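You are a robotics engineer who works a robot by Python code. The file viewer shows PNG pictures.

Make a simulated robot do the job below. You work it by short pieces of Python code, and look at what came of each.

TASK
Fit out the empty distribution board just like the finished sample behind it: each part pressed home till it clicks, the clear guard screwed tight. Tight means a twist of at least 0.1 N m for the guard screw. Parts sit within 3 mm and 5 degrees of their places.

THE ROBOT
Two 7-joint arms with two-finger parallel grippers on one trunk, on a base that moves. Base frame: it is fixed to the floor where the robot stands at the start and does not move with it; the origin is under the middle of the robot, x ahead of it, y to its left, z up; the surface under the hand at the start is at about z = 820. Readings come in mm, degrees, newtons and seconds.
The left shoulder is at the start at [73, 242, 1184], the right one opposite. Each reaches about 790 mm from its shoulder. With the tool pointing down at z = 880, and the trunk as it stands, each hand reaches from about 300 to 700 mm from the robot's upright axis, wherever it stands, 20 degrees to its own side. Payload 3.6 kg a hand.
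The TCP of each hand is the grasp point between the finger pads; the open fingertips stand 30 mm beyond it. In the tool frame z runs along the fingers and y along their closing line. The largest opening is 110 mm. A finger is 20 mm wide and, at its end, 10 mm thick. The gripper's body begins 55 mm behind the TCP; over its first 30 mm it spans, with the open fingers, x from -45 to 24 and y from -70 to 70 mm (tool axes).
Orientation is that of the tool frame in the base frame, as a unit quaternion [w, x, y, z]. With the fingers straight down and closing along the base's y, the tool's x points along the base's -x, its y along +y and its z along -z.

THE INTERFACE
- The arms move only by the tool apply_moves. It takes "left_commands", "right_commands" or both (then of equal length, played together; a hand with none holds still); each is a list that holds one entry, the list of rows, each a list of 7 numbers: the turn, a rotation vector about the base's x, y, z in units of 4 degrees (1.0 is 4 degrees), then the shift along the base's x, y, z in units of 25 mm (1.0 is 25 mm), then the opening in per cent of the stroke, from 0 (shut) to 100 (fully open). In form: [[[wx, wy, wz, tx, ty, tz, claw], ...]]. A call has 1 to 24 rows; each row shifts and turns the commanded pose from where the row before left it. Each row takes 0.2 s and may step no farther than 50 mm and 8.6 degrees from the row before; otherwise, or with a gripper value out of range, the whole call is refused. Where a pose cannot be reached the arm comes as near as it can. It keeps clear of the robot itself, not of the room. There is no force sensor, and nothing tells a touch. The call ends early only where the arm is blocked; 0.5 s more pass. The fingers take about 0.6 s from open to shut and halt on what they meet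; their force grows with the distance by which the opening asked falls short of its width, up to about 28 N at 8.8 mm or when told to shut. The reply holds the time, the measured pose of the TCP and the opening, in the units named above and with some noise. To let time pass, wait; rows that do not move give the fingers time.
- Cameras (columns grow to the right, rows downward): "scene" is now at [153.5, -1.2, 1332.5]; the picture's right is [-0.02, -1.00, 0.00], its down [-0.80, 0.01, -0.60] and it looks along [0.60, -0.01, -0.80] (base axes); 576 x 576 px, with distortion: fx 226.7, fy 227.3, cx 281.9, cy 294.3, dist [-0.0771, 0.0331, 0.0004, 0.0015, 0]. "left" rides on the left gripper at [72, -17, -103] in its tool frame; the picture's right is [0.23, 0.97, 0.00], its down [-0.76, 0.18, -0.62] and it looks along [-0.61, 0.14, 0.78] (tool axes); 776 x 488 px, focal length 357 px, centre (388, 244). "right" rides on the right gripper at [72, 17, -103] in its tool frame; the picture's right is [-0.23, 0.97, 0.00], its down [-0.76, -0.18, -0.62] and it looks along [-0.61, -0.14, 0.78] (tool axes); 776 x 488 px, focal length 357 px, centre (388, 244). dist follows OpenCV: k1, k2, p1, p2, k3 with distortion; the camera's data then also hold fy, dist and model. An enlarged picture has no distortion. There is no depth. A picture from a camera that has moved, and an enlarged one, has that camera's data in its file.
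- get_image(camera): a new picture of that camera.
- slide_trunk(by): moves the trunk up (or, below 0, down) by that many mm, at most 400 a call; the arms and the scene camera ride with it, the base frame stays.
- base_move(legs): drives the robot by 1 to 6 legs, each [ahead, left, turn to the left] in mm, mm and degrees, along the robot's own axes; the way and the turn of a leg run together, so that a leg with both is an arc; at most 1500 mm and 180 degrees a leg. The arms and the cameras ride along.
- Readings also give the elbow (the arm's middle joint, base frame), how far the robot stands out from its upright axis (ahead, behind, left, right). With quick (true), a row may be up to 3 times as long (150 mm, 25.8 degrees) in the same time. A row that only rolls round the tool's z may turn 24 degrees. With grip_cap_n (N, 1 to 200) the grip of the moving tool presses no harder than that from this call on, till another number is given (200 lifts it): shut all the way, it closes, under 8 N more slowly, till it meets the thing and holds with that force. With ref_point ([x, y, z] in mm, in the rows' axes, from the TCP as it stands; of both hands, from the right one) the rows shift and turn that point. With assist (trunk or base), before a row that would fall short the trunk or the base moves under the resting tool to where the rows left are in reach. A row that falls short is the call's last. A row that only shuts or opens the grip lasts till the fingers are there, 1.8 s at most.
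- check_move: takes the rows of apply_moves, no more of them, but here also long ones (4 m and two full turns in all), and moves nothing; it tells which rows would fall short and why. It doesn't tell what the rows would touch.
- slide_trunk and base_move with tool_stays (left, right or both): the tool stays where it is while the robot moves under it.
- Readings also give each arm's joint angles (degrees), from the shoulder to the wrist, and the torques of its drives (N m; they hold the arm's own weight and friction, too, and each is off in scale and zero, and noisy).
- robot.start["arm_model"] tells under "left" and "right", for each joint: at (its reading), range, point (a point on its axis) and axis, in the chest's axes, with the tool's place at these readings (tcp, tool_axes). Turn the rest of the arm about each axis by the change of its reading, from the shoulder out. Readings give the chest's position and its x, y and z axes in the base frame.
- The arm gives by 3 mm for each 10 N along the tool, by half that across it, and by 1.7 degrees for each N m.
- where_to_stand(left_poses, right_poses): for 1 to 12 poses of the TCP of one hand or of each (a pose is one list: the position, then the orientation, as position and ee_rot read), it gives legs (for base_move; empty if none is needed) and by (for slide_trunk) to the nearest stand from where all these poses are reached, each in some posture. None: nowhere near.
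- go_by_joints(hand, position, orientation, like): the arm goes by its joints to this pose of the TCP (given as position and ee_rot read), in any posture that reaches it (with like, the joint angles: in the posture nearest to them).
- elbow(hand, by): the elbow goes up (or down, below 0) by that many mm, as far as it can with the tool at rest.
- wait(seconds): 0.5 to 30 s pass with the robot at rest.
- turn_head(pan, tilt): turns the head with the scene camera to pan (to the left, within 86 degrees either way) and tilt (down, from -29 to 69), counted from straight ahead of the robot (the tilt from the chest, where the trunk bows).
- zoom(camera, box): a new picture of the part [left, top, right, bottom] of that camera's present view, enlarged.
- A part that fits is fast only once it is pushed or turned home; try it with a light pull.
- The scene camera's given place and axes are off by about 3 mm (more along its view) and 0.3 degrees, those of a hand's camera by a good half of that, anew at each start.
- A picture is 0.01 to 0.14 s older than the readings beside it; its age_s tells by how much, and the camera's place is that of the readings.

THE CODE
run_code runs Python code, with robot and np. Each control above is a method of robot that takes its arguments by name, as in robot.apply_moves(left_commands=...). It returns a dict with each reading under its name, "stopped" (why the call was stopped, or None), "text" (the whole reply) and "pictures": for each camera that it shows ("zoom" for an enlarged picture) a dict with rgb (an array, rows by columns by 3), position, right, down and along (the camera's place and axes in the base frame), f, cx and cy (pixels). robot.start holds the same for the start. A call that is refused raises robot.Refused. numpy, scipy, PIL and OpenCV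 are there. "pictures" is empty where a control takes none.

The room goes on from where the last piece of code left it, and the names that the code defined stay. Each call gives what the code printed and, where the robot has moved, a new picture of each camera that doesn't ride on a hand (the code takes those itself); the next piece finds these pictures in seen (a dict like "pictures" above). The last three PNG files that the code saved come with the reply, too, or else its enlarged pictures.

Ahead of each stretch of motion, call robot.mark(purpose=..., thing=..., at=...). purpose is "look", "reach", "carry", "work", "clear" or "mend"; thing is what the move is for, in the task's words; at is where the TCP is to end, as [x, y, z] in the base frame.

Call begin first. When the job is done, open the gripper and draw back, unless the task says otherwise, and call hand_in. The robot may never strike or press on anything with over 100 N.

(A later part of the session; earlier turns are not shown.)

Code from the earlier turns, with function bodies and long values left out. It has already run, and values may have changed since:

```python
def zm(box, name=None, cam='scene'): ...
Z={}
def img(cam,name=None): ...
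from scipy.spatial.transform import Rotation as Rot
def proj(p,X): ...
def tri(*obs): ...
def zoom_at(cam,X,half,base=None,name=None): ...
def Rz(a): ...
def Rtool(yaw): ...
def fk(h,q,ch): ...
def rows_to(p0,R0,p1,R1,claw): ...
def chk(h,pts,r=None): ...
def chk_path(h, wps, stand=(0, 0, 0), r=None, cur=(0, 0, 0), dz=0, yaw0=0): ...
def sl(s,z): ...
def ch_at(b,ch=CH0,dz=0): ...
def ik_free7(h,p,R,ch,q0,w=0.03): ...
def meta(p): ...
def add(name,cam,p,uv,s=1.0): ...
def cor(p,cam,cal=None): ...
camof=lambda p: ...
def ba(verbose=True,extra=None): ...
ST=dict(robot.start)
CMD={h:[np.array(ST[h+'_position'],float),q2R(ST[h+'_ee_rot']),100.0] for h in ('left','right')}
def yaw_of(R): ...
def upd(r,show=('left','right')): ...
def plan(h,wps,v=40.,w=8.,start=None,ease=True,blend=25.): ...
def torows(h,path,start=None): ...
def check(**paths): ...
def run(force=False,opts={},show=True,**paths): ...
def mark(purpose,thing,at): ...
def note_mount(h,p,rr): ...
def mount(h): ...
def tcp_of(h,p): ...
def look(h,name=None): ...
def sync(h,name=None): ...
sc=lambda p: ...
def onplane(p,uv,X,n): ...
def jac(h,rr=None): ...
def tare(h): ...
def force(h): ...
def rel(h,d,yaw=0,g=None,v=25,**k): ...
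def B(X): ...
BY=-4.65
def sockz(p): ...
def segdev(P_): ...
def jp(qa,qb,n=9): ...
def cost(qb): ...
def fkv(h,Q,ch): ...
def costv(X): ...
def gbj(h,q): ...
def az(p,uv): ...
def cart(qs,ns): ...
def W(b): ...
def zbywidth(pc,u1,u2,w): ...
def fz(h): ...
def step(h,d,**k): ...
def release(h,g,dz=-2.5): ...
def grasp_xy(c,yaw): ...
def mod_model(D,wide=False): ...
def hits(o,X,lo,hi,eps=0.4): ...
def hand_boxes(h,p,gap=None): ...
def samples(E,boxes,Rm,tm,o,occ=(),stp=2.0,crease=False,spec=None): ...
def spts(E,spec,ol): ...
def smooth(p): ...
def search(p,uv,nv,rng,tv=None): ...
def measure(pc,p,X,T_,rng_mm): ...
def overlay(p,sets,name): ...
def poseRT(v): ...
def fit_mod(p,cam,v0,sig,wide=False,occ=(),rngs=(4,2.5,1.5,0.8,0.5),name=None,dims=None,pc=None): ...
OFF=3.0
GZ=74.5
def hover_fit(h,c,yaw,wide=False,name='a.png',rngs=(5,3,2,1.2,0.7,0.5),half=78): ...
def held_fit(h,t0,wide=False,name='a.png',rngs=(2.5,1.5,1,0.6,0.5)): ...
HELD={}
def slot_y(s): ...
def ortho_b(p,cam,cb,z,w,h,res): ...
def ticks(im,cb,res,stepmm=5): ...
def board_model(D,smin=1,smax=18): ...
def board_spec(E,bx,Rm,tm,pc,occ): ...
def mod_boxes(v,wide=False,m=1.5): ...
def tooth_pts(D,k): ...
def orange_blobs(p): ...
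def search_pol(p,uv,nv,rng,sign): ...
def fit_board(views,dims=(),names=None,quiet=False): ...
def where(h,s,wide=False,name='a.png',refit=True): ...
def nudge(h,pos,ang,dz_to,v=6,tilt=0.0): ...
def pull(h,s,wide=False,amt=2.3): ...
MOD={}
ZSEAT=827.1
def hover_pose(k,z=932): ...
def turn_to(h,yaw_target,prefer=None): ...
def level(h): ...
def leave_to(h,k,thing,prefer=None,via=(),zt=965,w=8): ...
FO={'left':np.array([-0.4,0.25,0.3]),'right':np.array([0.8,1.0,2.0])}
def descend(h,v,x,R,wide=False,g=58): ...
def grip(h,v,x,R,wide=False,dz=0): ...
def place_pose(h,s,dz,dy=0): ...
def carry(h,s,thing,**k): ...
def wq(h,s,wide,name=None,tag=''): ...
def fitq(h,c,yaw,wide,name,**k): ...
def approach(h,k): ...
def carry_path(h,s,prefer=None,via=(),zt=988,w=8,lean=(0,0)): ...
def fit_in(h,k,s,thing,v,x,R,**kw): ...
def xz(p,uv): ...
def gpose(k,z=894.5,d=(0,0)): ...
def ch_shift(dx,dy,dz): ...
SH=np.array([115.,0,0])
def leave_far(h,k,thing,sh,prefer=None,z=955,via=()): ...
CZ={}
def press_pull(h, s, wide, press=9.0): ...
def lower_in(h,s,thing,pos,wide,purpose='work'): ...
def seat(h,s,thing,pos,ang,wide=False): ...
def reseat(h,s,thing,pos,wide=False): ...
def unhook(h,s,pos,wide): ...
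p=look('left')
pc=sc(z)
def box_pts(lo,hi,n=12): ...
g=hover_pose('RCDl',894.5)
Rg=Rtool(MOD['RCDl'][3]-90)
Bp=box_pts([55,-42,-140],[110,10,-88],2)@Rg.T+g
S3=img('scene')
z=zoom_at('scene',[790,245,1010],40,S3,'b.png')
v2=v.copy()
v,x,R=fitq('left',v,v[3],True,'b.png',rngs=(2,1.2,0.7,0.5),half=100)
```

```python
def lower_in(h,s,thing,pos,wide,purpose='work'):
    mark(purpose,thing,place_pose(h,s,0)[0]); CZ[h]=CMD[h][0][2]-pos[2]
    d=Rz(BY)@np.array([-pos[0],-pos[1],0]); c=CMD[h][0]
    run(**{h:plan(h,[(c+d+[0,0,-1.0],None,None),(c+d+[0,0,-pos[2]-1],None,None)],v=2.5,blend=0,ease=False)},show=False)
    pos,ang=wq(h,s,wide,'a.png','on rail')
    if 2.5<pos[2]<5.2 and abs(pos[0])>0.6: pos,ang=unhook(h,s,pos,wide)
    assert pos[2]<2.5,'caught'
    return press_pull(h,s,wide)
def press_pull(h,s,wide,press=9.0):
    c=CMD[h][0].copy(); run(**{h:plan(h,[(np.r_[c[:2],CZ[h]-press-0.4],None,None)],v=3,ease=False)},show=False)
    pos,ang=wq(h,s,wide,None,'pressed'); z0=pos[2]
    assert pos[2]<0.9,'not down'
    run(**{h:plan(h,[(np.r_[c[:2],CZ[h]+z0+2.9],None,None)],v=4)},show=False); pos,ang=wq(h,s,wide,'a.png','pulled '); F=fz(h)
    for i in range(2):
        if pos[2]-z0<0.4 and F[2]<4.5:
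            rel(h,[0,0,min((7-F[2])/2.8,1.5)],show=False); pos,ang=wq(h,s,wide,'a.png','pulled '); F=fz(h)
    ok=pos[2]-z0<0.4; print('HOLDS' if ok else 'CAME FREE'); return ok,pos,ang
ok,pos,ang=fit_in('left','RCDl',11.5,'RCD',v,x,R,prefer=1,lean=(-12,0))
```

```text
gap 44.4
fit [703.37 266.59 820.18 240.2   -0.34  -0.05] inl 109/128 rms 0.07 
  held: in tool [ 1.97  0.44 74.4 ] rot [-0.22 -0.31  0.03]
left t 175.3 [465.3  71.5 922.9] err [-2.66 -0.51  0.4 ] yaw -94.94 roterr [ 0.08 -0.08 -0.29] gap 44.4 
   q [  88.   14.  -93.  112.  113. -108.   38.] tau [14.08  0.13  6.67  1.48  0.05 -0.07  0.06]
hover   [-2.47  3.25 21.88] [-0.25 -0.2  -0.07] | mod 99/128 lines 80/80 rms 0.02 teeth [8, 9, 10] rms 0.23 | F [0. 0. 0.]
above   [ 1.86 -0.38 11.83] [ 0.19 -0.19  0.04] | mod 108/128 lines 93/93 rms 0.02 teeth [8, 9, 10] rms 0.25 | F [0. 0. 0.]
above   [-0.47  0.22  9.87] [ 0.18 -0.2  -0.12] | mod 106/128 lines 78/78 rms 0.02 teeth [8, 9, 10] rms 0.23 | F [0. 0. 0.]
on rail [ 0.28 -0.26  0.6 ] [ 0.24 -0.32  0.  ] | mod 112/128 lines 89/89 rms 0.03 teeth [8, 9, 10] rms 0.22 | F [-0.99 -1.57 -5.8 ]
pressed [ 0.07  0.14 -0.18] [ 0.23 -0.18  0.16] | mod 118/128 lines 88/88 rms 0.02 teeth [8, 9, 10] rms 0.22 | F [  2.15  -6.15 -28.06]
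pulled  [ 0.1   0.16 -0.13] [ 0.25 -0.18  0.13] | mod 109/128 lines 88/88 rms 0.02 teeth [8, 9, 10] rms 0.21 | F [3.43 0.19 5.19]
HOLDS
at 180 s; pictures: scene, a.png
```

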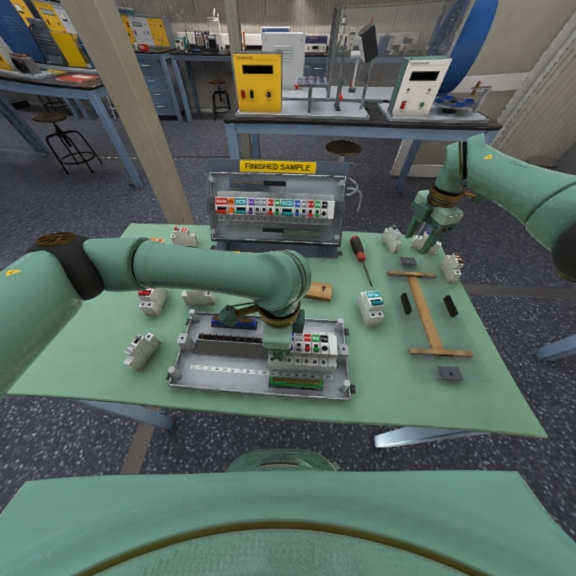

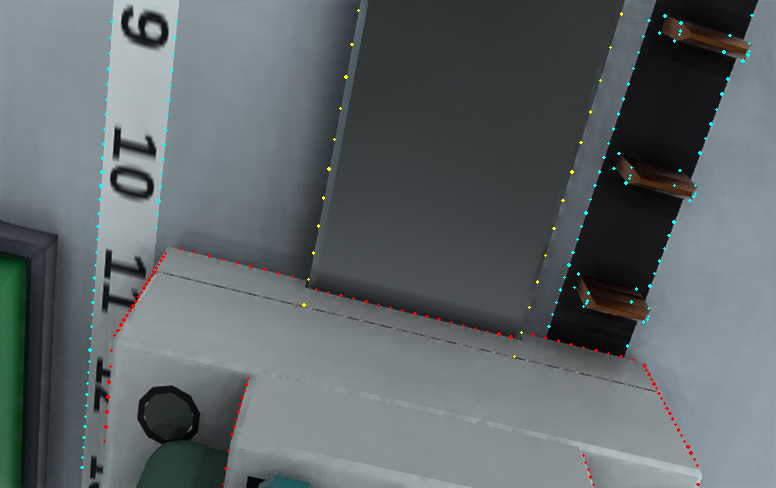

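```python
def seat(h,s,thing,pos,ang,wide=False):
    # the arm lands about 1 mm off at random, so only part of each error is corrected
    b=pos[:2]-[0,3.0]; est=np.r_[0.6*b+[0,3.0+0.1],pos[2]]
    nudge(h,est,ang*[0.7,1,1],11,tilt=0.5); tare(h); pos,ang=wq(h,s,wide,None,'above  ')
    if max(abs(pos[0]),abs(pos[1]))>2.0:
        nudge(h,pos*[0.7,0.7,1],ang*0.7,9.8); tare(h); pos,ang=wq(h,s,wide,None,'above  ')
    return lower_in(h,s,thing,pos*[0.7,0.7,1],wide)
mark('clear','RCD',W([0,slot_y(11.5),950]))
release('left',58,dz=-2.5)
run(left=leave_to('left','B6l','B6 breaker',prefer=1,zt=958,w=8.3))
v,x,R,e=approach('left','B6l')
```

```text
left t 184.6 [615.5 286.8 933.1] err [-0.77  1.49  1.1 ] yaw -1.03 roterr [ 0.12  0.11 -0.01] gap 59.5 
   q [ 97.  42. -99.  95. 117. -96.  82.] tau [15.44  0.39  6.15 -0.2   0.04 -0.1   0.12]
fit [618.3  285.7  819.93  89.39  -0.01   0.  ] inl 115/141 rms 0.13    in tool [ -3.9   -2.37 112.95] dyaw 0.46 
fit [618.86 286.37 819.31  89.66  -0.02  -0.05] inl 95/110 rms 0.11    in tool [-3.06  1.64 75.33] dyaw 0.25 
   grasp error [0.34 1.39 0.53]
at 186 s; pictures: scene, a.png, b.png
```

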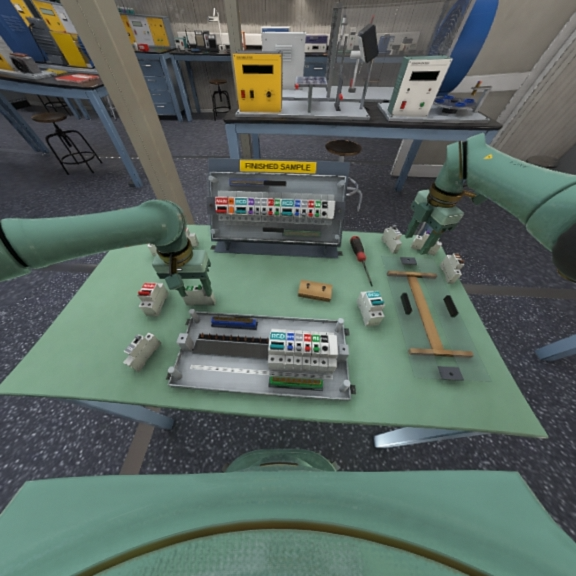

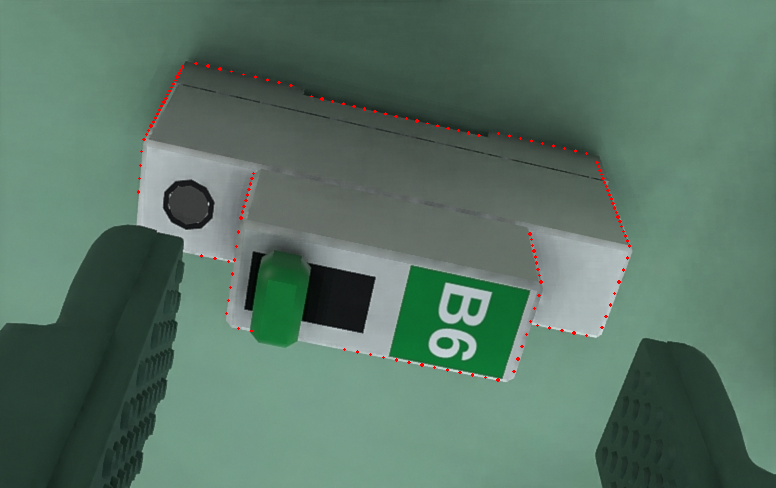

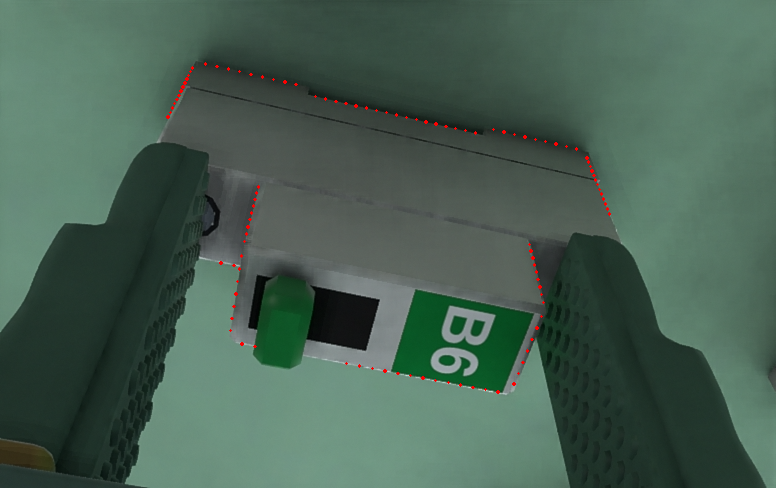

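```python
ok,pos,ang=fit_in('left','B6l',10,'B6 breaker',v,x,R,prefer=-1)
```

```text
gap 44.4
fit [618.93 285.34 819.37  89.42   0.06  -0.06] inl 76/89 rms 0.08 
  held: in tool [-3.39  0.58 75.28] rot [-0.22  0.11 -0.01]
left t 190.8 [470.1 106.  925.4] err [-0.35  1.72  2.02] yaw -94.78 roterr [ 0.17  0.16 -0.13] gap 44.4 
   q [  87.   20.  -92.  116.  113. -109.   36.] tau [13.15 -0.66  6.5   1.31  0.07 -0.04 -0.09]
hover   [-1.05  3.52 22.81] [-0.13  0.07  0.29] | mod 74/90 lines 111/111 rms 0.02 teeth [6, 7, 8, 9] rms 0.25 | F [0. 0. 0.]
above   [-0.38  0.34 10.18] [-0.15  0.12  0.4 ] | mod 71/90 lines 108/108 rms 0.02 teeth [7, 8, 9] rms 0.19 | F [0. 0. 0.]
on rail [-0.35  0.04  0.2 ] [-0.11  0.29  0.36] | mod 82/90 lines 107/107 rms 0.02 teeth [7, 8, 9] rms 0.20 | F [ 0.37 -0.68 -1.42]
pressed [-0.29 -0.12 -0.83] [-0.14  0.33  0.14] | mod 82/90 lines 108/108 rms 0.02 teeth [7, 8, 9] rms 0.20 | F [  2.35  -4.02 -21.76]
pulled  [-0.32 -0.2  -0.98] [-0.17  0.43  0.  ] | mod 83/90 lines 108/108 rms 0.02 teeth [7, 8, 9] rms 0.19 | F [ 0.92  2.12 10.44]
HOLDS
at 195 s; pictures: scene, a.png
```

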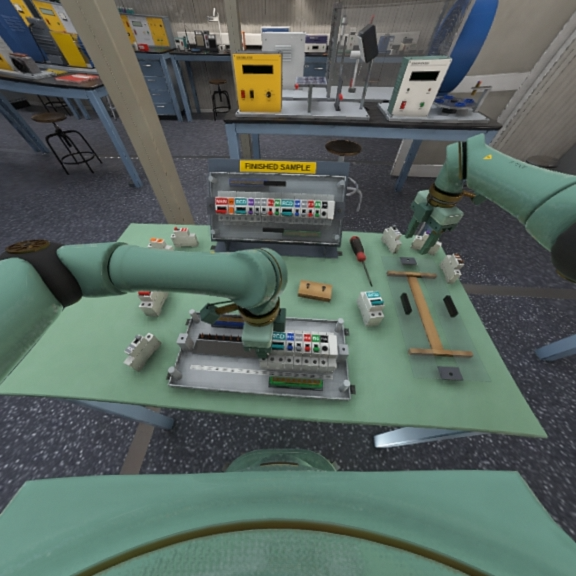

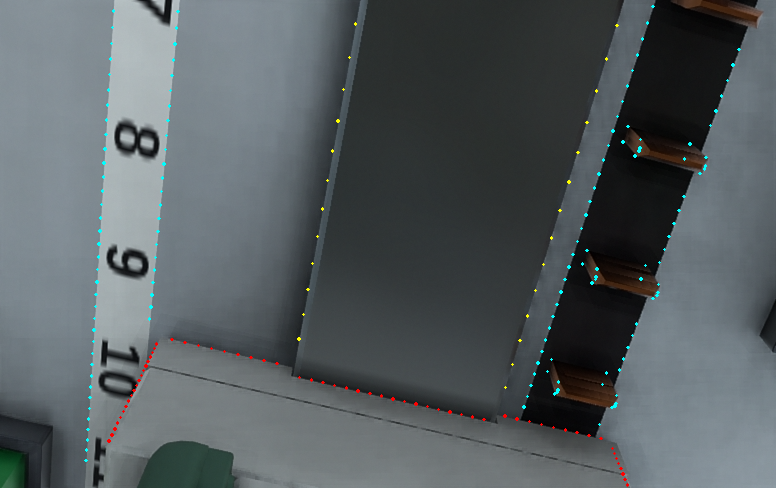

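```python
mark('clear','B6 breaker',W([0,slot_y(10),950]))
release('left',58,dz=-3.2)
run(left=leave_far('left','B10far','B10 breaker',SH,prefer=-1,z=955,via=[(620,300,965)]))
def base_by(d):
    x0={h:np.array(look(h)['position']) for h in ('left','right')}; s0=np.array(img('scene')['position']); t0=ST['time_s']
    r=robot.base_move(legs=[[float(d[0]),float(d[1]),0]]); upd(r,())
    dd=np.array(img('scene')['position'])-s0; dd[2]=0
    for h in ('left','right'): CMD[h][0]=CMD[h][0]+dd
    print('base moved',dd,'in',round(ST['time_s']-t0,1),'s',ST['robot x, y, heading'],r['stopped'])
base_by(SH)
vL,xL,RL=fitq('left',MOD['B10far'],MOD['B10far'][3],False,'a.png',half=70)
vR,xR,RR=fitq('right',MOD['B16r'],MOD['B16r'][3],False,'b.png',half=70)
```

```text
left t 199.0 [748.8 387.8 958.2] err [-1.74  1.72  3.2 ] yaw -179.66 roterr [ 0.03  0.2  -0.24] gap 60.3 
   q [  84.   24.  -56.   41.  101. -121. -127.] tau [18.56  1.53  3.06  2.5  -0.1   0.07  0.05]
base moved [115.5   0.3   0. ] in 2.2 s [214.8, 73.3, 0.3] None
fit [859.79 385.33 819.77 -88.96  -0.09  -0.02] inl 132/149 rms 0.07    in tool [ -3.17   2.93 137.19] dyaw 0.42 
fit [ 851.94 -309.72  819.09 -167.21    0.05   -0.12] inl 136/149 rms 0.09    in tool [ -1.07   1.3  134.2 ] dyaw 0.05
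at 201 s; pictures: scene, a.png, b.png
```

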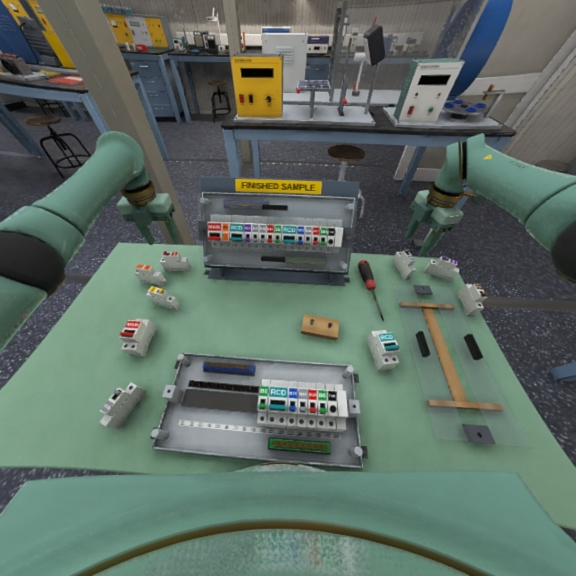

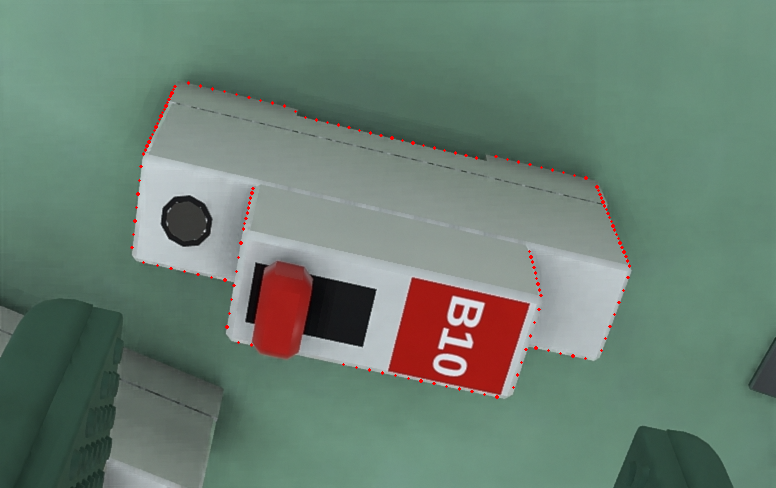

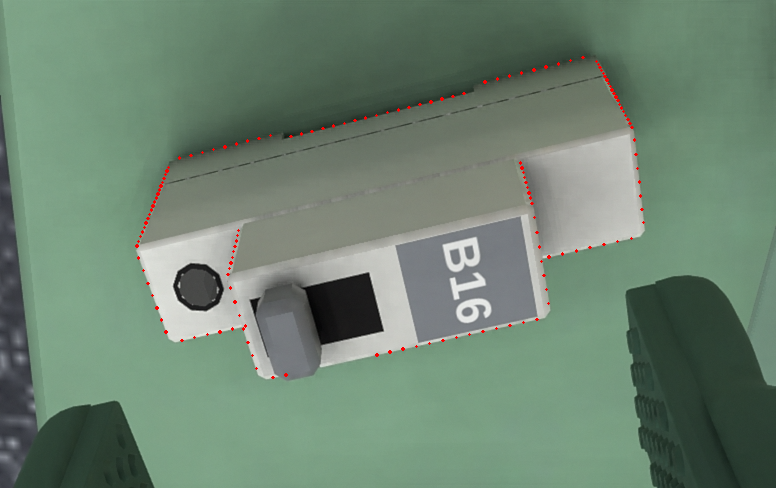

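```python
def descend_path(h,v,x,R,wide=False,g=58,gain=0.8):
    Rg=Rtool(v[3]-90); tgt=v[:3]-Rg@(np.array([0 if wide else -OFF,0,GZ+0.3])+FO[h]); d=tgt-x; d[:2]*=gain if np.hypot(*d[:2])<5 else 1
    Rn=Rot.from_matrix(Rg@R.T).as_matrix()@CMD[h][1]; c=CMD[h][0]
    return plan(h,[(c+[d[0],d[1],min(-8,d[2]*0.3)],Rn,g),(c+d,None,None)],v=16,blend=0)
def descend(h,v,x,R,wide=False,g=58): run(**{h:descend_path(h,v,x,R,wide,g)},show=False)
mark('reach','B10 breaker and B16 breaker',hover_pose('B10far',894.5))
run(left=descend_path('left',vL,xL,RL),right=descend_path('right',vR,xR,RR))
vL,xL,RL=fitq('left',vL,vL[3],False,'a.png',rngs=(2,1.2,0.7,0.5),half=95); print(RL.T@(vL[:3]-xL)-FO['left'])
vR,xR,RR=fitq('right',vR,vR[3],False,'b.png',rngs=(2,1.2,0.7,0.5),half=95); print(RR.T@(vR[:3]-xR)-FO['right'])
```

```text
left t 202.7 [861.9 387.6 894.2] err [-4.03  3.2   1.28] yaw -178.74 roterr [ 0.22 -0.1   0.27] gap 57.6 
   q [  79.   22.  -56.   38.   94. -110. -134.] tau [17.83  1.65  2.9   3.04  0.12 -0.02  0.08]
right t 202.7 [ 851.1 -312.6  895.2] err [-2.02  0.32 -2.41] yaw 102.75 roterr [-0.23  0.28  0.15] gap 58.2 
   q [  88.   31.  -87.   36. -122.   97.   53.] tau [18.85  2.58  4.67  0.99 -0.01 -0.2  -0.08]
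fit [860.38 384.06 819.86 -88.78  -0.06  -0.05] inl 101/116 rms 0.09    in tool [-1.41  2.17 74.17] dyaw 0.02 
[-1.01  1.92 73.87]
fit [ 851.42 -309.38  819.2  -167.2    -0.07   -0.07] inl 100/117 rms 0.10    in tool [-1.22  0.47 77.18] dyaw 0.08 
[-2.02 -0.53 75.18]
at 203 s; pictures: scene, a.png, b.png
```

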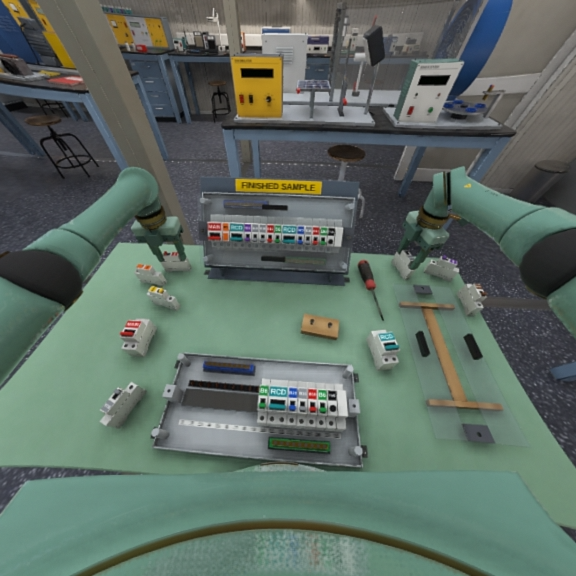

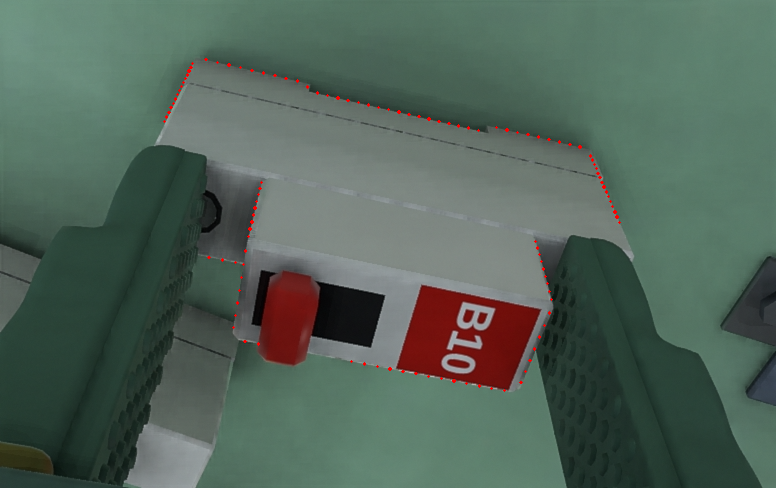

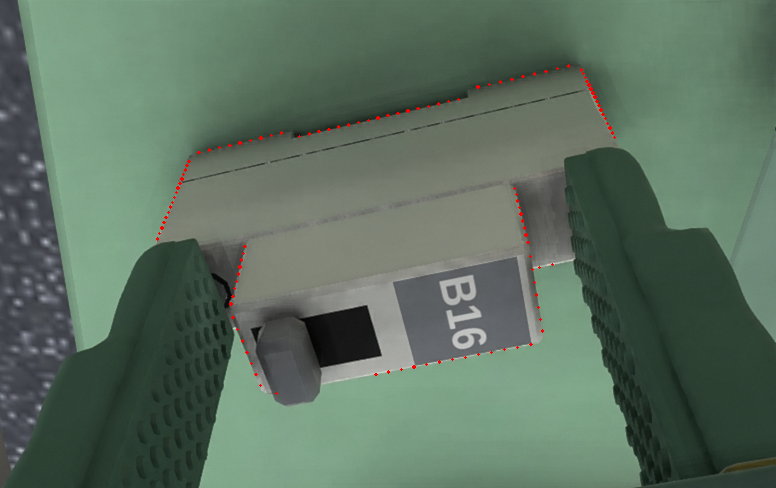

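```python
def resync(h,w=1.0):
    x,R=tcp_of(h,look(h)); m=(x+np.array(ST[h+'_position']))/2; d=m-CMD[h][0]; CMD[h][0]=CMD[h][0]+w*d
    a=(yaw_of(R)-yaw_of(CMD[h][1])+180)%360-180; CMD[h][1]=Rz(a*w)@CMD[h][1]; print('resync',h,d,round(a,2))
d=RL@np.array([2.0,1.5,-0.5]); run(left=[(CMD['left'][0]+d,CMD['left'][1],CMD['left'][2])],show=False)
vL,xL,RL=fitq('left',vL,vL[3],False,None,rngs=(2,1.2,0.7,0.5),half=95); print(RL.T@(vL[:3]-xL)-FO['left'])
run(left=plan('left',[(None,None,0)]),right=plan('right',[(None,None,0)]),show=False)
for h,(v_,x_,R_) in (('left',(vL,xL,RL)),('right',(vR,xR,RR))):
    t=R_.T@(v_[:3]-x_); t[1]=FO[h][1]; print(ST[h+'_finger_gap']); assert 42<ST[h+'_finger_gap']<46; HELD[h]=held_fit(h,t,False,None)
mark('carry','B10 breaker and B16 breaker',place_pose('left',9,0)[0])
run(left=plan('left',[(CMD['left'][0]+[0,0,25],None,None),(CMD['left'][0]+[-8,0,92],None,None)],blend=10),right=plan('right',[(CMD['right'][0]+[0,0,25],None,None),(CMD['right'][0]+[-8,0,88],None,None)],blend=10))
base_by(-SH)
resync('left'); resync('right'); p=img('left','a.png'); p=img('right','b.png')
```

```text
fit [860.62 385.19 820.12 -88.88  -0.05  -0.03] inl 96/108 rms 0.10    in tool [-4.14 -0.46 74.48] dyaw 0.05 
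[-3.74 -0.71 74.18]
44.2
fit [860.49 384.9  820.03 -88.94  -0.    -0.33] inl 80/89 rms 0.08 
  held: in tool [-3.86  0.37 74.9 ] rot [ 0.01 -0.3   0.04]
44.4
fit [ 850.66 -309.76  818.66  192.82   -0.42   -0.35] inl 84/90 rms 0.07 
  held: in tool [-1.5   1.08 77.76] rot [-0.24 -0.16 -0.13]
left t 205.8 [856.4 383.6 987.1] err [-3.56  0.66  1.69] yaw -178.74 roterr [0.22 0.02 0.27] gap 44.2 
   q [  85.   26.  -53.   47.  106. -128. -119.] tau [18.33  1.41  3.5   3.22  0.06 -0.07  0.06]
right t 205.8 [ 843.6 -313.6  984.5] err [-1.52 -0.68 -1.11] yaw 102.50 roterr [-0.16  0.37 -0.1 ] gap 44.4 
   q [  98.   37.  -91.   47. -124.  108.   53.] tau [19.55  0.57  5.51  0.45  0.04 -0.03 -0.19]
base moved [-118.    -0.1    0. ] in 1.5 s [100.4, 68.2, -0.2] None
resync left [-3.33  0.96  2.84] 0.23
resync right [-1.04 -0.6   0.25] 0.16
at 207 s; pictures: scene, a.png, b.png
```

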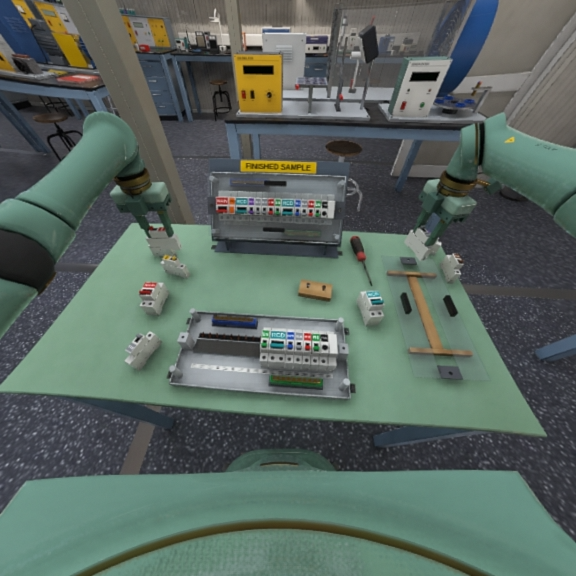

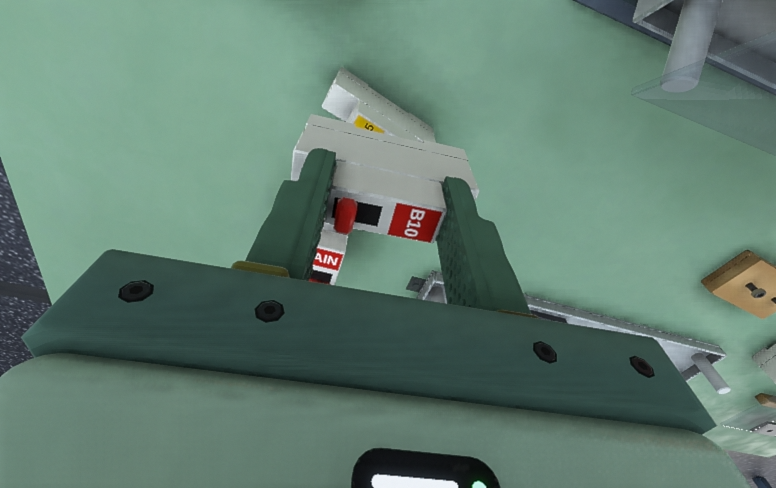

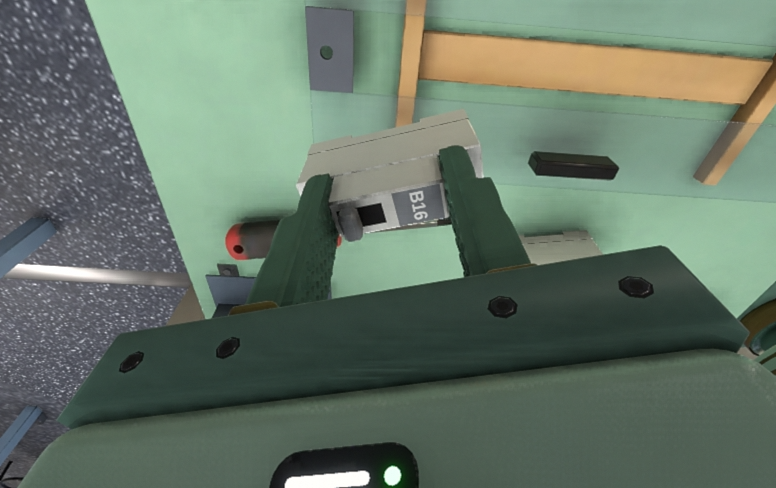

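```python
Z['gfar']=zm([270,0,430,100],None,'right'); Z['ghand']=zm([505,120,645,208],None,'right'); HR5=img('right')
def carry_path(h,s,prefer=None,via=(),zt=988,w=8.3,lean=(0,0)):
    c=CMD[h][0].copy(); g,Rt=place_pose(h,s,21,3.0); g1,_=place_pose(h,s,zt-ZSEAT-75,10); g2,_=place_pose(h,s,50,7)
    dy=turn_to(h,BY-90,prefer); wps=[] if c[2]>970 else [(c+[0,0,20],None,None),(c*[1,1,0]+[lean[0],lean[1],zt-8],None,None)]
    pts=[np.array(p_,float) for p_ in via]+[g1]
    L=np.linalg.norm(np.diff(np.array([wps[-1][0] if wps else c]+pts),axis=0),axis=1)
    wps+=[(p_,('z',dy*l/L.sum()),None) for p_,l in zip(pts,L)]+[(g2,Rt,None),(g,None,None)]
    return plan(h,wps,blend=14,w=w)
def put(h,s,thing,wide=False,**kw):
    carry(h,s,thing,**kw); tare(h); pos,ang=wq(h,s,wide,None,'hover  '); return seat(h,s,thing,pos,ang,wide)
ok,pos,ang=put('left',9,'B10 breaker',prefer=1,via=[(620,290,988)])
```

```text
left t 210.2 [473.2 122.8 923.6] err [1.05 0.13 0.6 ] yaw -94.62 roterr [0.   0.   0.03] gap 44.2 
   q [  87.   24.  -91.  117.  113. -109.   34.] tau [12.94  0.02  6.64  1.5  -0.04  0.06 -0.02]
hover   [ 0.4   2.   21.47] [-0.1   0.15 -0.08] | mod 69/87 lines 115/115 rms 0.02 teeth [6, 7, 8] rms 0.24 | F [0. 0. 0.]
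above   [ 1.14 -0.16 10.04] [-0.16  0.29 -0.13] | mod 72/82 lines 113/113 rms 0.02 teeth [6, 7, 8] rms 0.22 | F [0. 0. 0.]
on rail [ 0.09 -0.4   0.18] [-0.13  0.54 -0.07] | mod 79/83 lines 109/109 rms 0.02 teeth [6, 7, 8] rms 0.21 | F [ 1.62 -1.25 -3.2 ]
pressed [-0.31 -0.15 -0.85] [-0.12  0.45  0.07] | mod 75/83 lines 108/108 rms 0.02 teeth [6, 7, 8] rms 0.18 | F [  2.46  -6.28 -21.19]
pulled  [-0.31 -0.1  -0.78] [-0.14  0.51  0.03] | mod 75/82 lines 108/108 rms 0.02 teeth [6, 7, 8] rms 0.19 | F [ 2.51 -0.62  9.81]
HOLDS
at 214 s; pictures: scene, a.png
```

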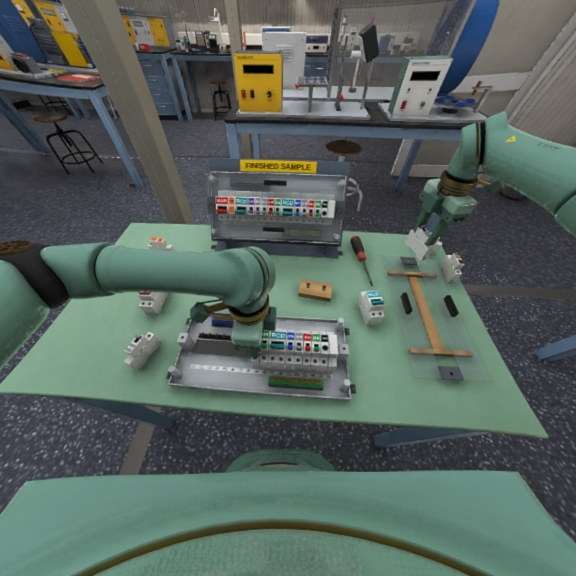

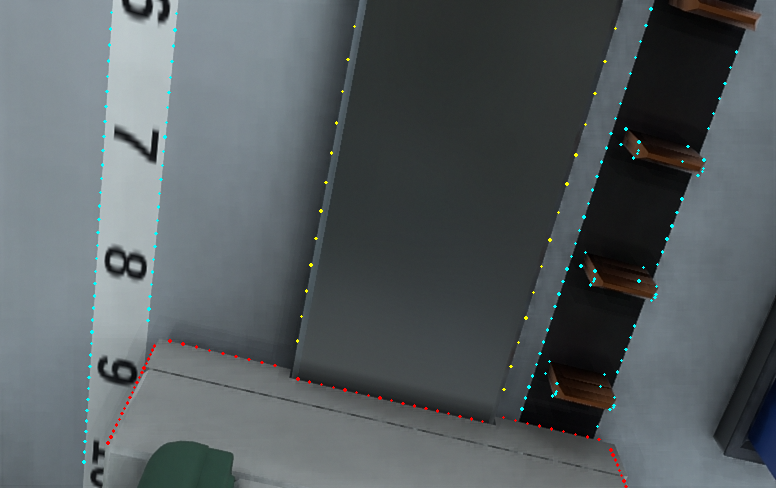

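```python
mark('clear','B10 breaker',W([0,slot_y(9),950]))
release('left',58,dz=-3.0)
run(left=leave_to('left','B16l','B16 breaker',prefer=1,zt=955,w=8.4))
v,x,R,e=approach('left','B16l')
```

```text
left t 220.6 [464.3 382.3 931.8] err [-0.67 -0.43 -0.2 ] yaw 65.92 roterr [-0.03 -0.16 -0.07] gap 59.4 
   q [ 102.   73. -107.  130.  110.  -94.  152.] tau [ 9.44  0.09  5.79  1.12 -0.02 -0.02  0.  ]
fit [464.2  386.84 820.79 155.95  -0.09  -0.03] inl 124/137 rms 0.07    in tool [ -4.08   1.86 110.98] dyaw 0.08 
fit [464.2  386.77 820.11 156.09  -0.06  -0.04] inl 105/111 rms 0.12    in tool [-3.96  1.35 76.79] dyaw 0.25 
   grasp error [-0.56  1.1   1.99]
at 222 s; pictures: scene, a.png, b.png
```

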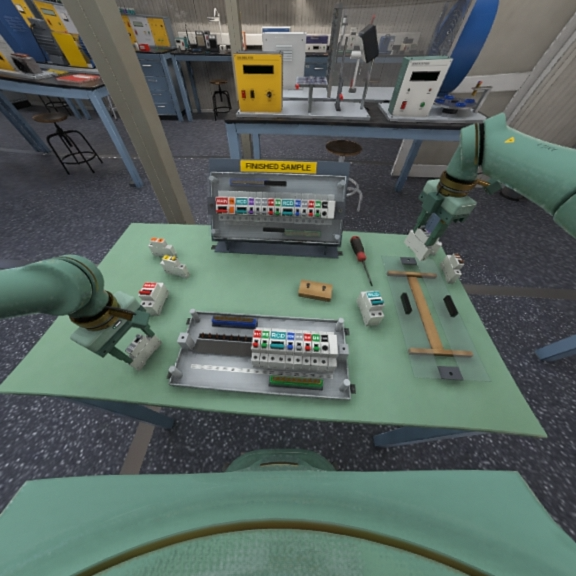

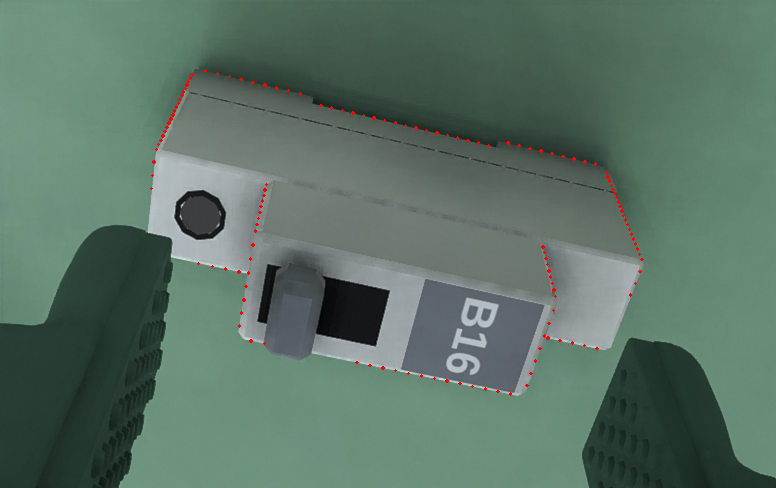

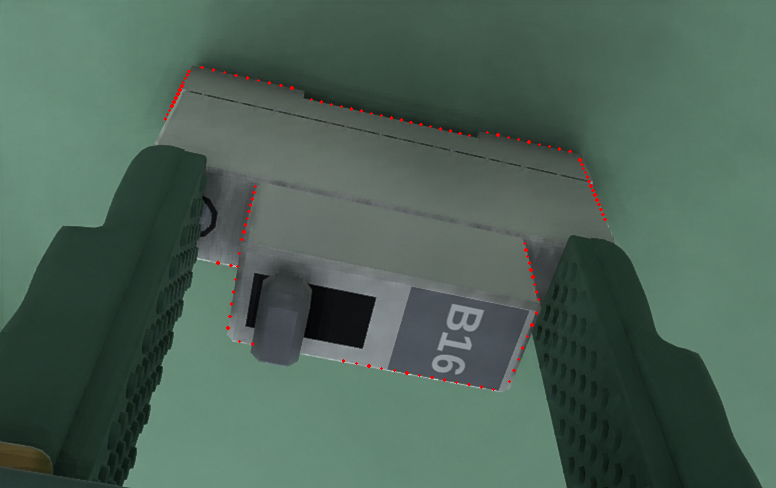

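```python
grip('left',v,x,R)
print(len(carry_path('left',8,prefer=-1)),len(carry_path('left',8,prefer=-1,w=10.5)))
ok,pos,ang=put('left',8,'B16 breaker',prefer=-1,w=10.5,opts=dict(quick=True))
```

```text
gap 44.3
fit [465.13 386.35 820.49 155.91   0.11  -0.35] inl 78/89 rms 0.07 
  held: in tool [-3.86  0.52 76.51] rot [-0.04 -0.75 -0.05]
25 21
left t 227.4 [475.4 141.4 924.5] err [ 1.94  0.78 -0.11] yaw -94.62 roterr [-0.16  0.17  0.03] gap 44.3 
   q [  84.   27.  -88.  119.  113. -112.   33.] tau [13.76  0.56  6.23  1.21  0.03  0.11  0.05]
hover   [ 0.91  3.31 21.97] [-0.08  0.03 -0.49] | mod 70/89 lines 113/113 rms 0.02 teeth [5, 6, 7] rms 0.24 | F [0. 0. 0.]
above   [-0.3  -0.38 10.2 ] [0.01 0.08 0.08] | mod 72/90 lines 110/110 rms 0.02 teeth [5, 6, 7] rms 0.22 | F [0. 0. 0.]
on rail [-0.04  0.1   0.09] [0.13 0.02 0.03] | mod 79/89 lines 109/109 rms 0.02 teeth [5, 6, 7] rms 0.21 | F [ 1.67 -3.4  -3.4 ]
pressed [-0.1   0.17 -0.04] [0.12 0.02 0.02] | mod 80/89 lines 109/109 rms 0.02 teeth [5, 6, 7] rms 0.21 | F [  2.15  -5.93 -23.93]
pulled  [-0.09  0.2  -0.03] [0.1  0.04 0.  ] | mod 82/89 lines 109/109 rms 0.02 teeth [5, 6, 7] rms 0.22 | F [-1.08 -0.58  7.43]
HOLDS
at 232 s; pictures: scene, a.png
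```

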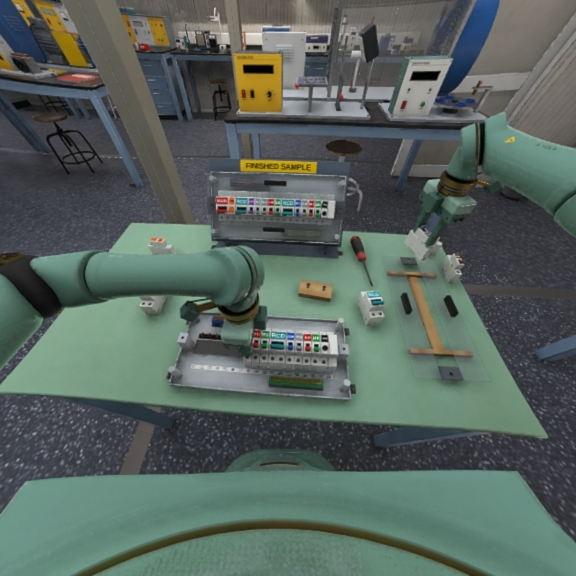

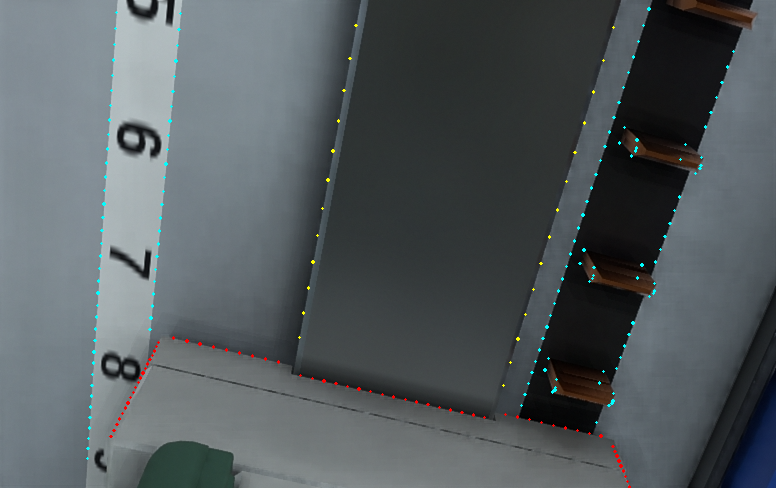

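```python
SH2=np.array([117.,-50,0])
mark('clear','B16 breaker',W([0,slot_y(8),950]))
release('left',58,dz=-2.6)
run(left=leave_far('left','SPD','SPD module',SH2,prefer=-1,z=955))
ok,pos,ang=put('right',7,'B16 breaker',prefer=1,via=[(600,-130,990)],w=10,opts=dict(quick=True))
```

```text
left t 236.3 [697.6 499.6 956. ] err [0.41 1.76 1.  ] yaw 168.29 roterr [ 0.16 -0.    0.1 ] gap 59.4 
   q [  75.   40.  -46.   55.  104. -127. -142.] tau [16.04  3.61  3.85  3.49 -0.09  0.1   0.04]
right t 240.6 [476.  158.7 924. ] err [ 0.13  0.14 -1.86] yaw -94.94 roterr [ 0.15 -0.33 -0.29] gap 44.4 
   q [  98.   -3. -102.   94. -119.   93.  -16.] tau [14.48  1.31  7.98  0.99 -0.04 -0.15 -0.14]
hover   [ 2.38  3.52 21.1 ] [ 0.01 -0.47 -0.14] | mod 81/90 lines 106/106 rms 0.02 teeth [4, 5, 6] rms 0.17 | F [0. 0. 0.]
above   [ 0.81 -0.01 12.05] [ 0.03 -0.01  0.29] | mod 83/90 lines 101/101 rms 0.02 teeth [5, 6] rms 0.16 | F [0. 0. 0.]
on rail [-0.35  0.35  0.75] [ 0.04 -0.11  0.07] | mod 82/90 lines 89/89 rms 0.02 teeth [5, 6] rms 0.16 | F [-1.55  1.56 -4.89]
pressed [ 0.04  0.1  -0.32] [ 0.06 -0.05 -0.08] | mod 82/90 lines 88/88 rms 0.02 teeth [4, 5, 6] rms 0.18 | F [ -3.05   1.88 -24.21]
pulled  [ 0.03  0.11 -0.33] [ 0.05 -0.01 -0.07] | mod 82/90 lines 88/88 rms 0.02 teeth [4, 5, 6] rms 0.20 | F [-1.34 -1.28  7.05]
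HOLDS
at 245 s; pictures: scene, a.png
```

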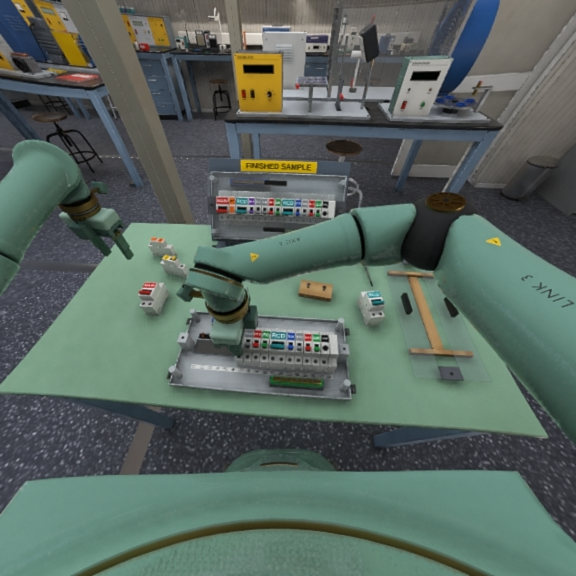

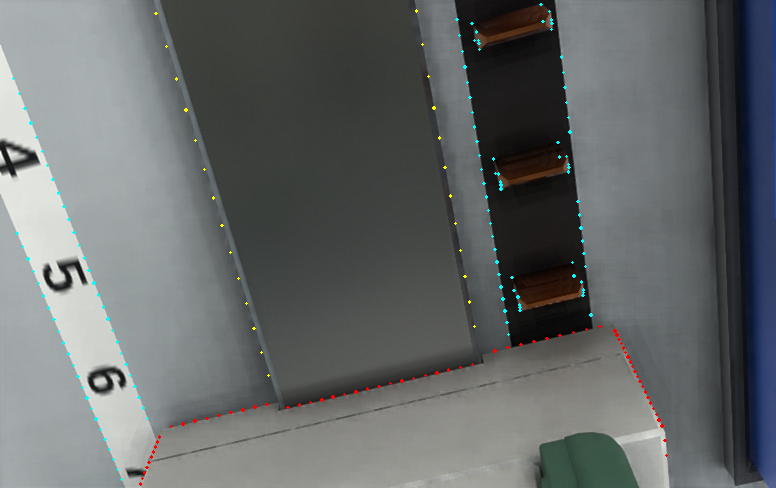

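```python
mark('clear','B16 breaker',W([0,slot_y(7),950]))
release('right',58,dz=-2.5)
run(right=leave_far('right','B32','B32 breaker',SH2,prefer=-1,z=955,via=[(580,-100,962)]))
base_by(SH2); resync('left',0.7); resync('right',0.7)
vL,xL,RL=fitq('left',MOD['SPD'],MOD['SPD'][3],False,'a.png',half=70)
vR,xR,RR=fitq('right',MOD['B32'],MOD['B32'][3],False,'b.png',half=70)
```

```text
right t 250.7 [ 716.4 -372.   953.8] err [-0.42  0.98 -1.2 ] yaw 151.40 roterr [-0.59 -0.07  0.05] gap 59.6 
   q [  98.   40.  -99.   43. -115.  100.   -0.] tau [18.48  0.57  5.08 -0.46 -0.06 -0.09 -0.1 ]
base moved [114.7 -49.2   0. ] in 2.4 s [213.5, 19.2, -0.1] None
resync left [ 1.5 -0.8  0.9] 0.1
resync right [ 0.2   1.59 -0.6 ] 0.01
fit [ 809.    447.72  820.71 -101.31   -0.07   -0.04] inl 132/149 rms 0.06    in tool [ -5.32   1.66 135.86] dyaw 0.40 
fit [ 830.63 -422.22  819.2  -118.77    0.03   -0.12] inl 137/149 rms 0.09    in tool [ -0.9    1.94 135.31] dyaw -0.12
at 253 s; pictures: scene, a.png, b.png
```

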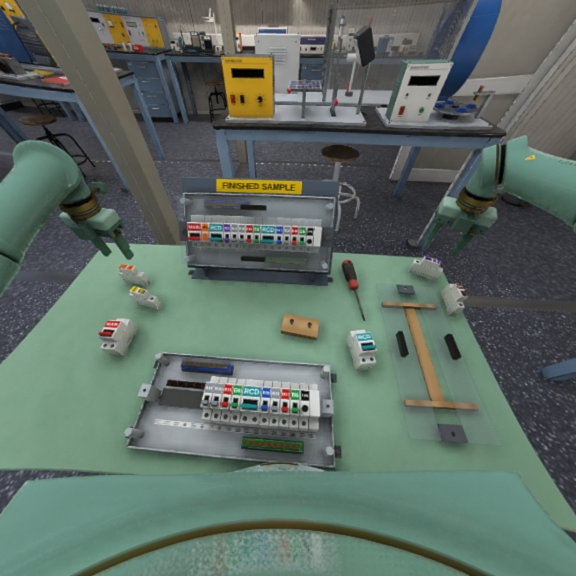

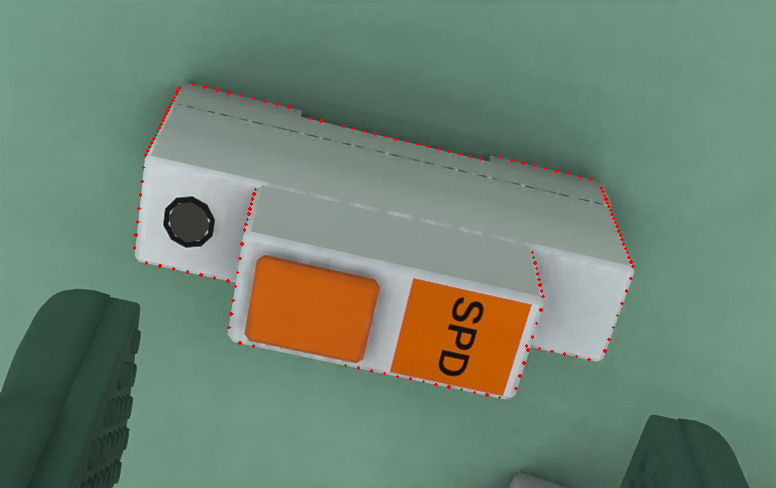

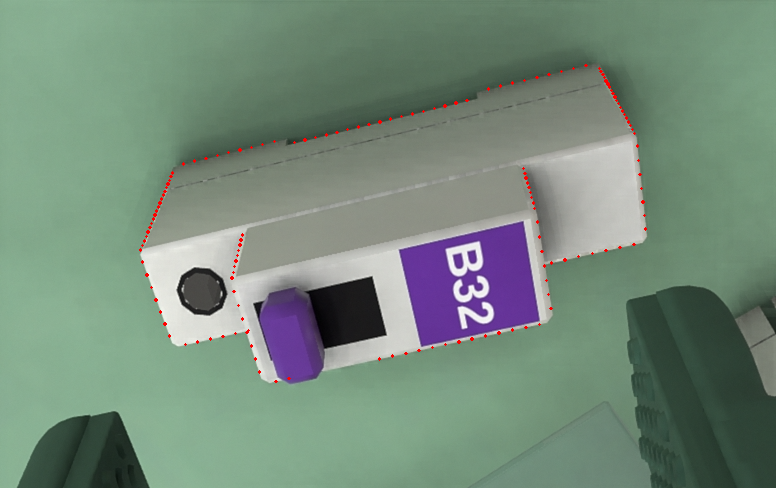

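```python
Z['sd2']=zm([320,250,396,326],'c.png'); Z['gd2']=zm([372,278,468,374]); Z['gd3']=zm([395,350,505,460])
mark('reach','SPD module and B32 breaker',hover_pose('SPD',894.5))
run(left=descend_path('left',vL,xL,RL,gain=0.7),right=descend_path('right',vR,xR,RR),show=False)
vL,xL,RL=fitq('left',vL,vL[3],False,'a.png',rngs=(2,1.2,0.7,0.5),half=95); print(RL.T@(vL[:3]-xL)-FO['left'])
vR,xR,RR=fitq('right',vR,vR[3],False,'b.png',rngs=(2,1.2,0.7,0.5),half=95); print(RR.T@(vR[:3]-xR)-FO['right'])
```

```text
fit [ 808.61  448.46  819.64 -101.3    -0.06   -0.06] inl 93/108 rms 0.09    in tool [-4.6   0.82 75.01] dyaw -0.05 
[-4.2   0.57 74.71]
fit [ 831.17 -424.05  818.51 -118.68   -0.     -0.04] inl 95/111 rms 0.12    in tool [-2.33  1.16 74.86] dyaw 0.05 
[-3.13  0.16 72.86]
at 255 s; pictures: scene, c.png, a.png, b.png
```

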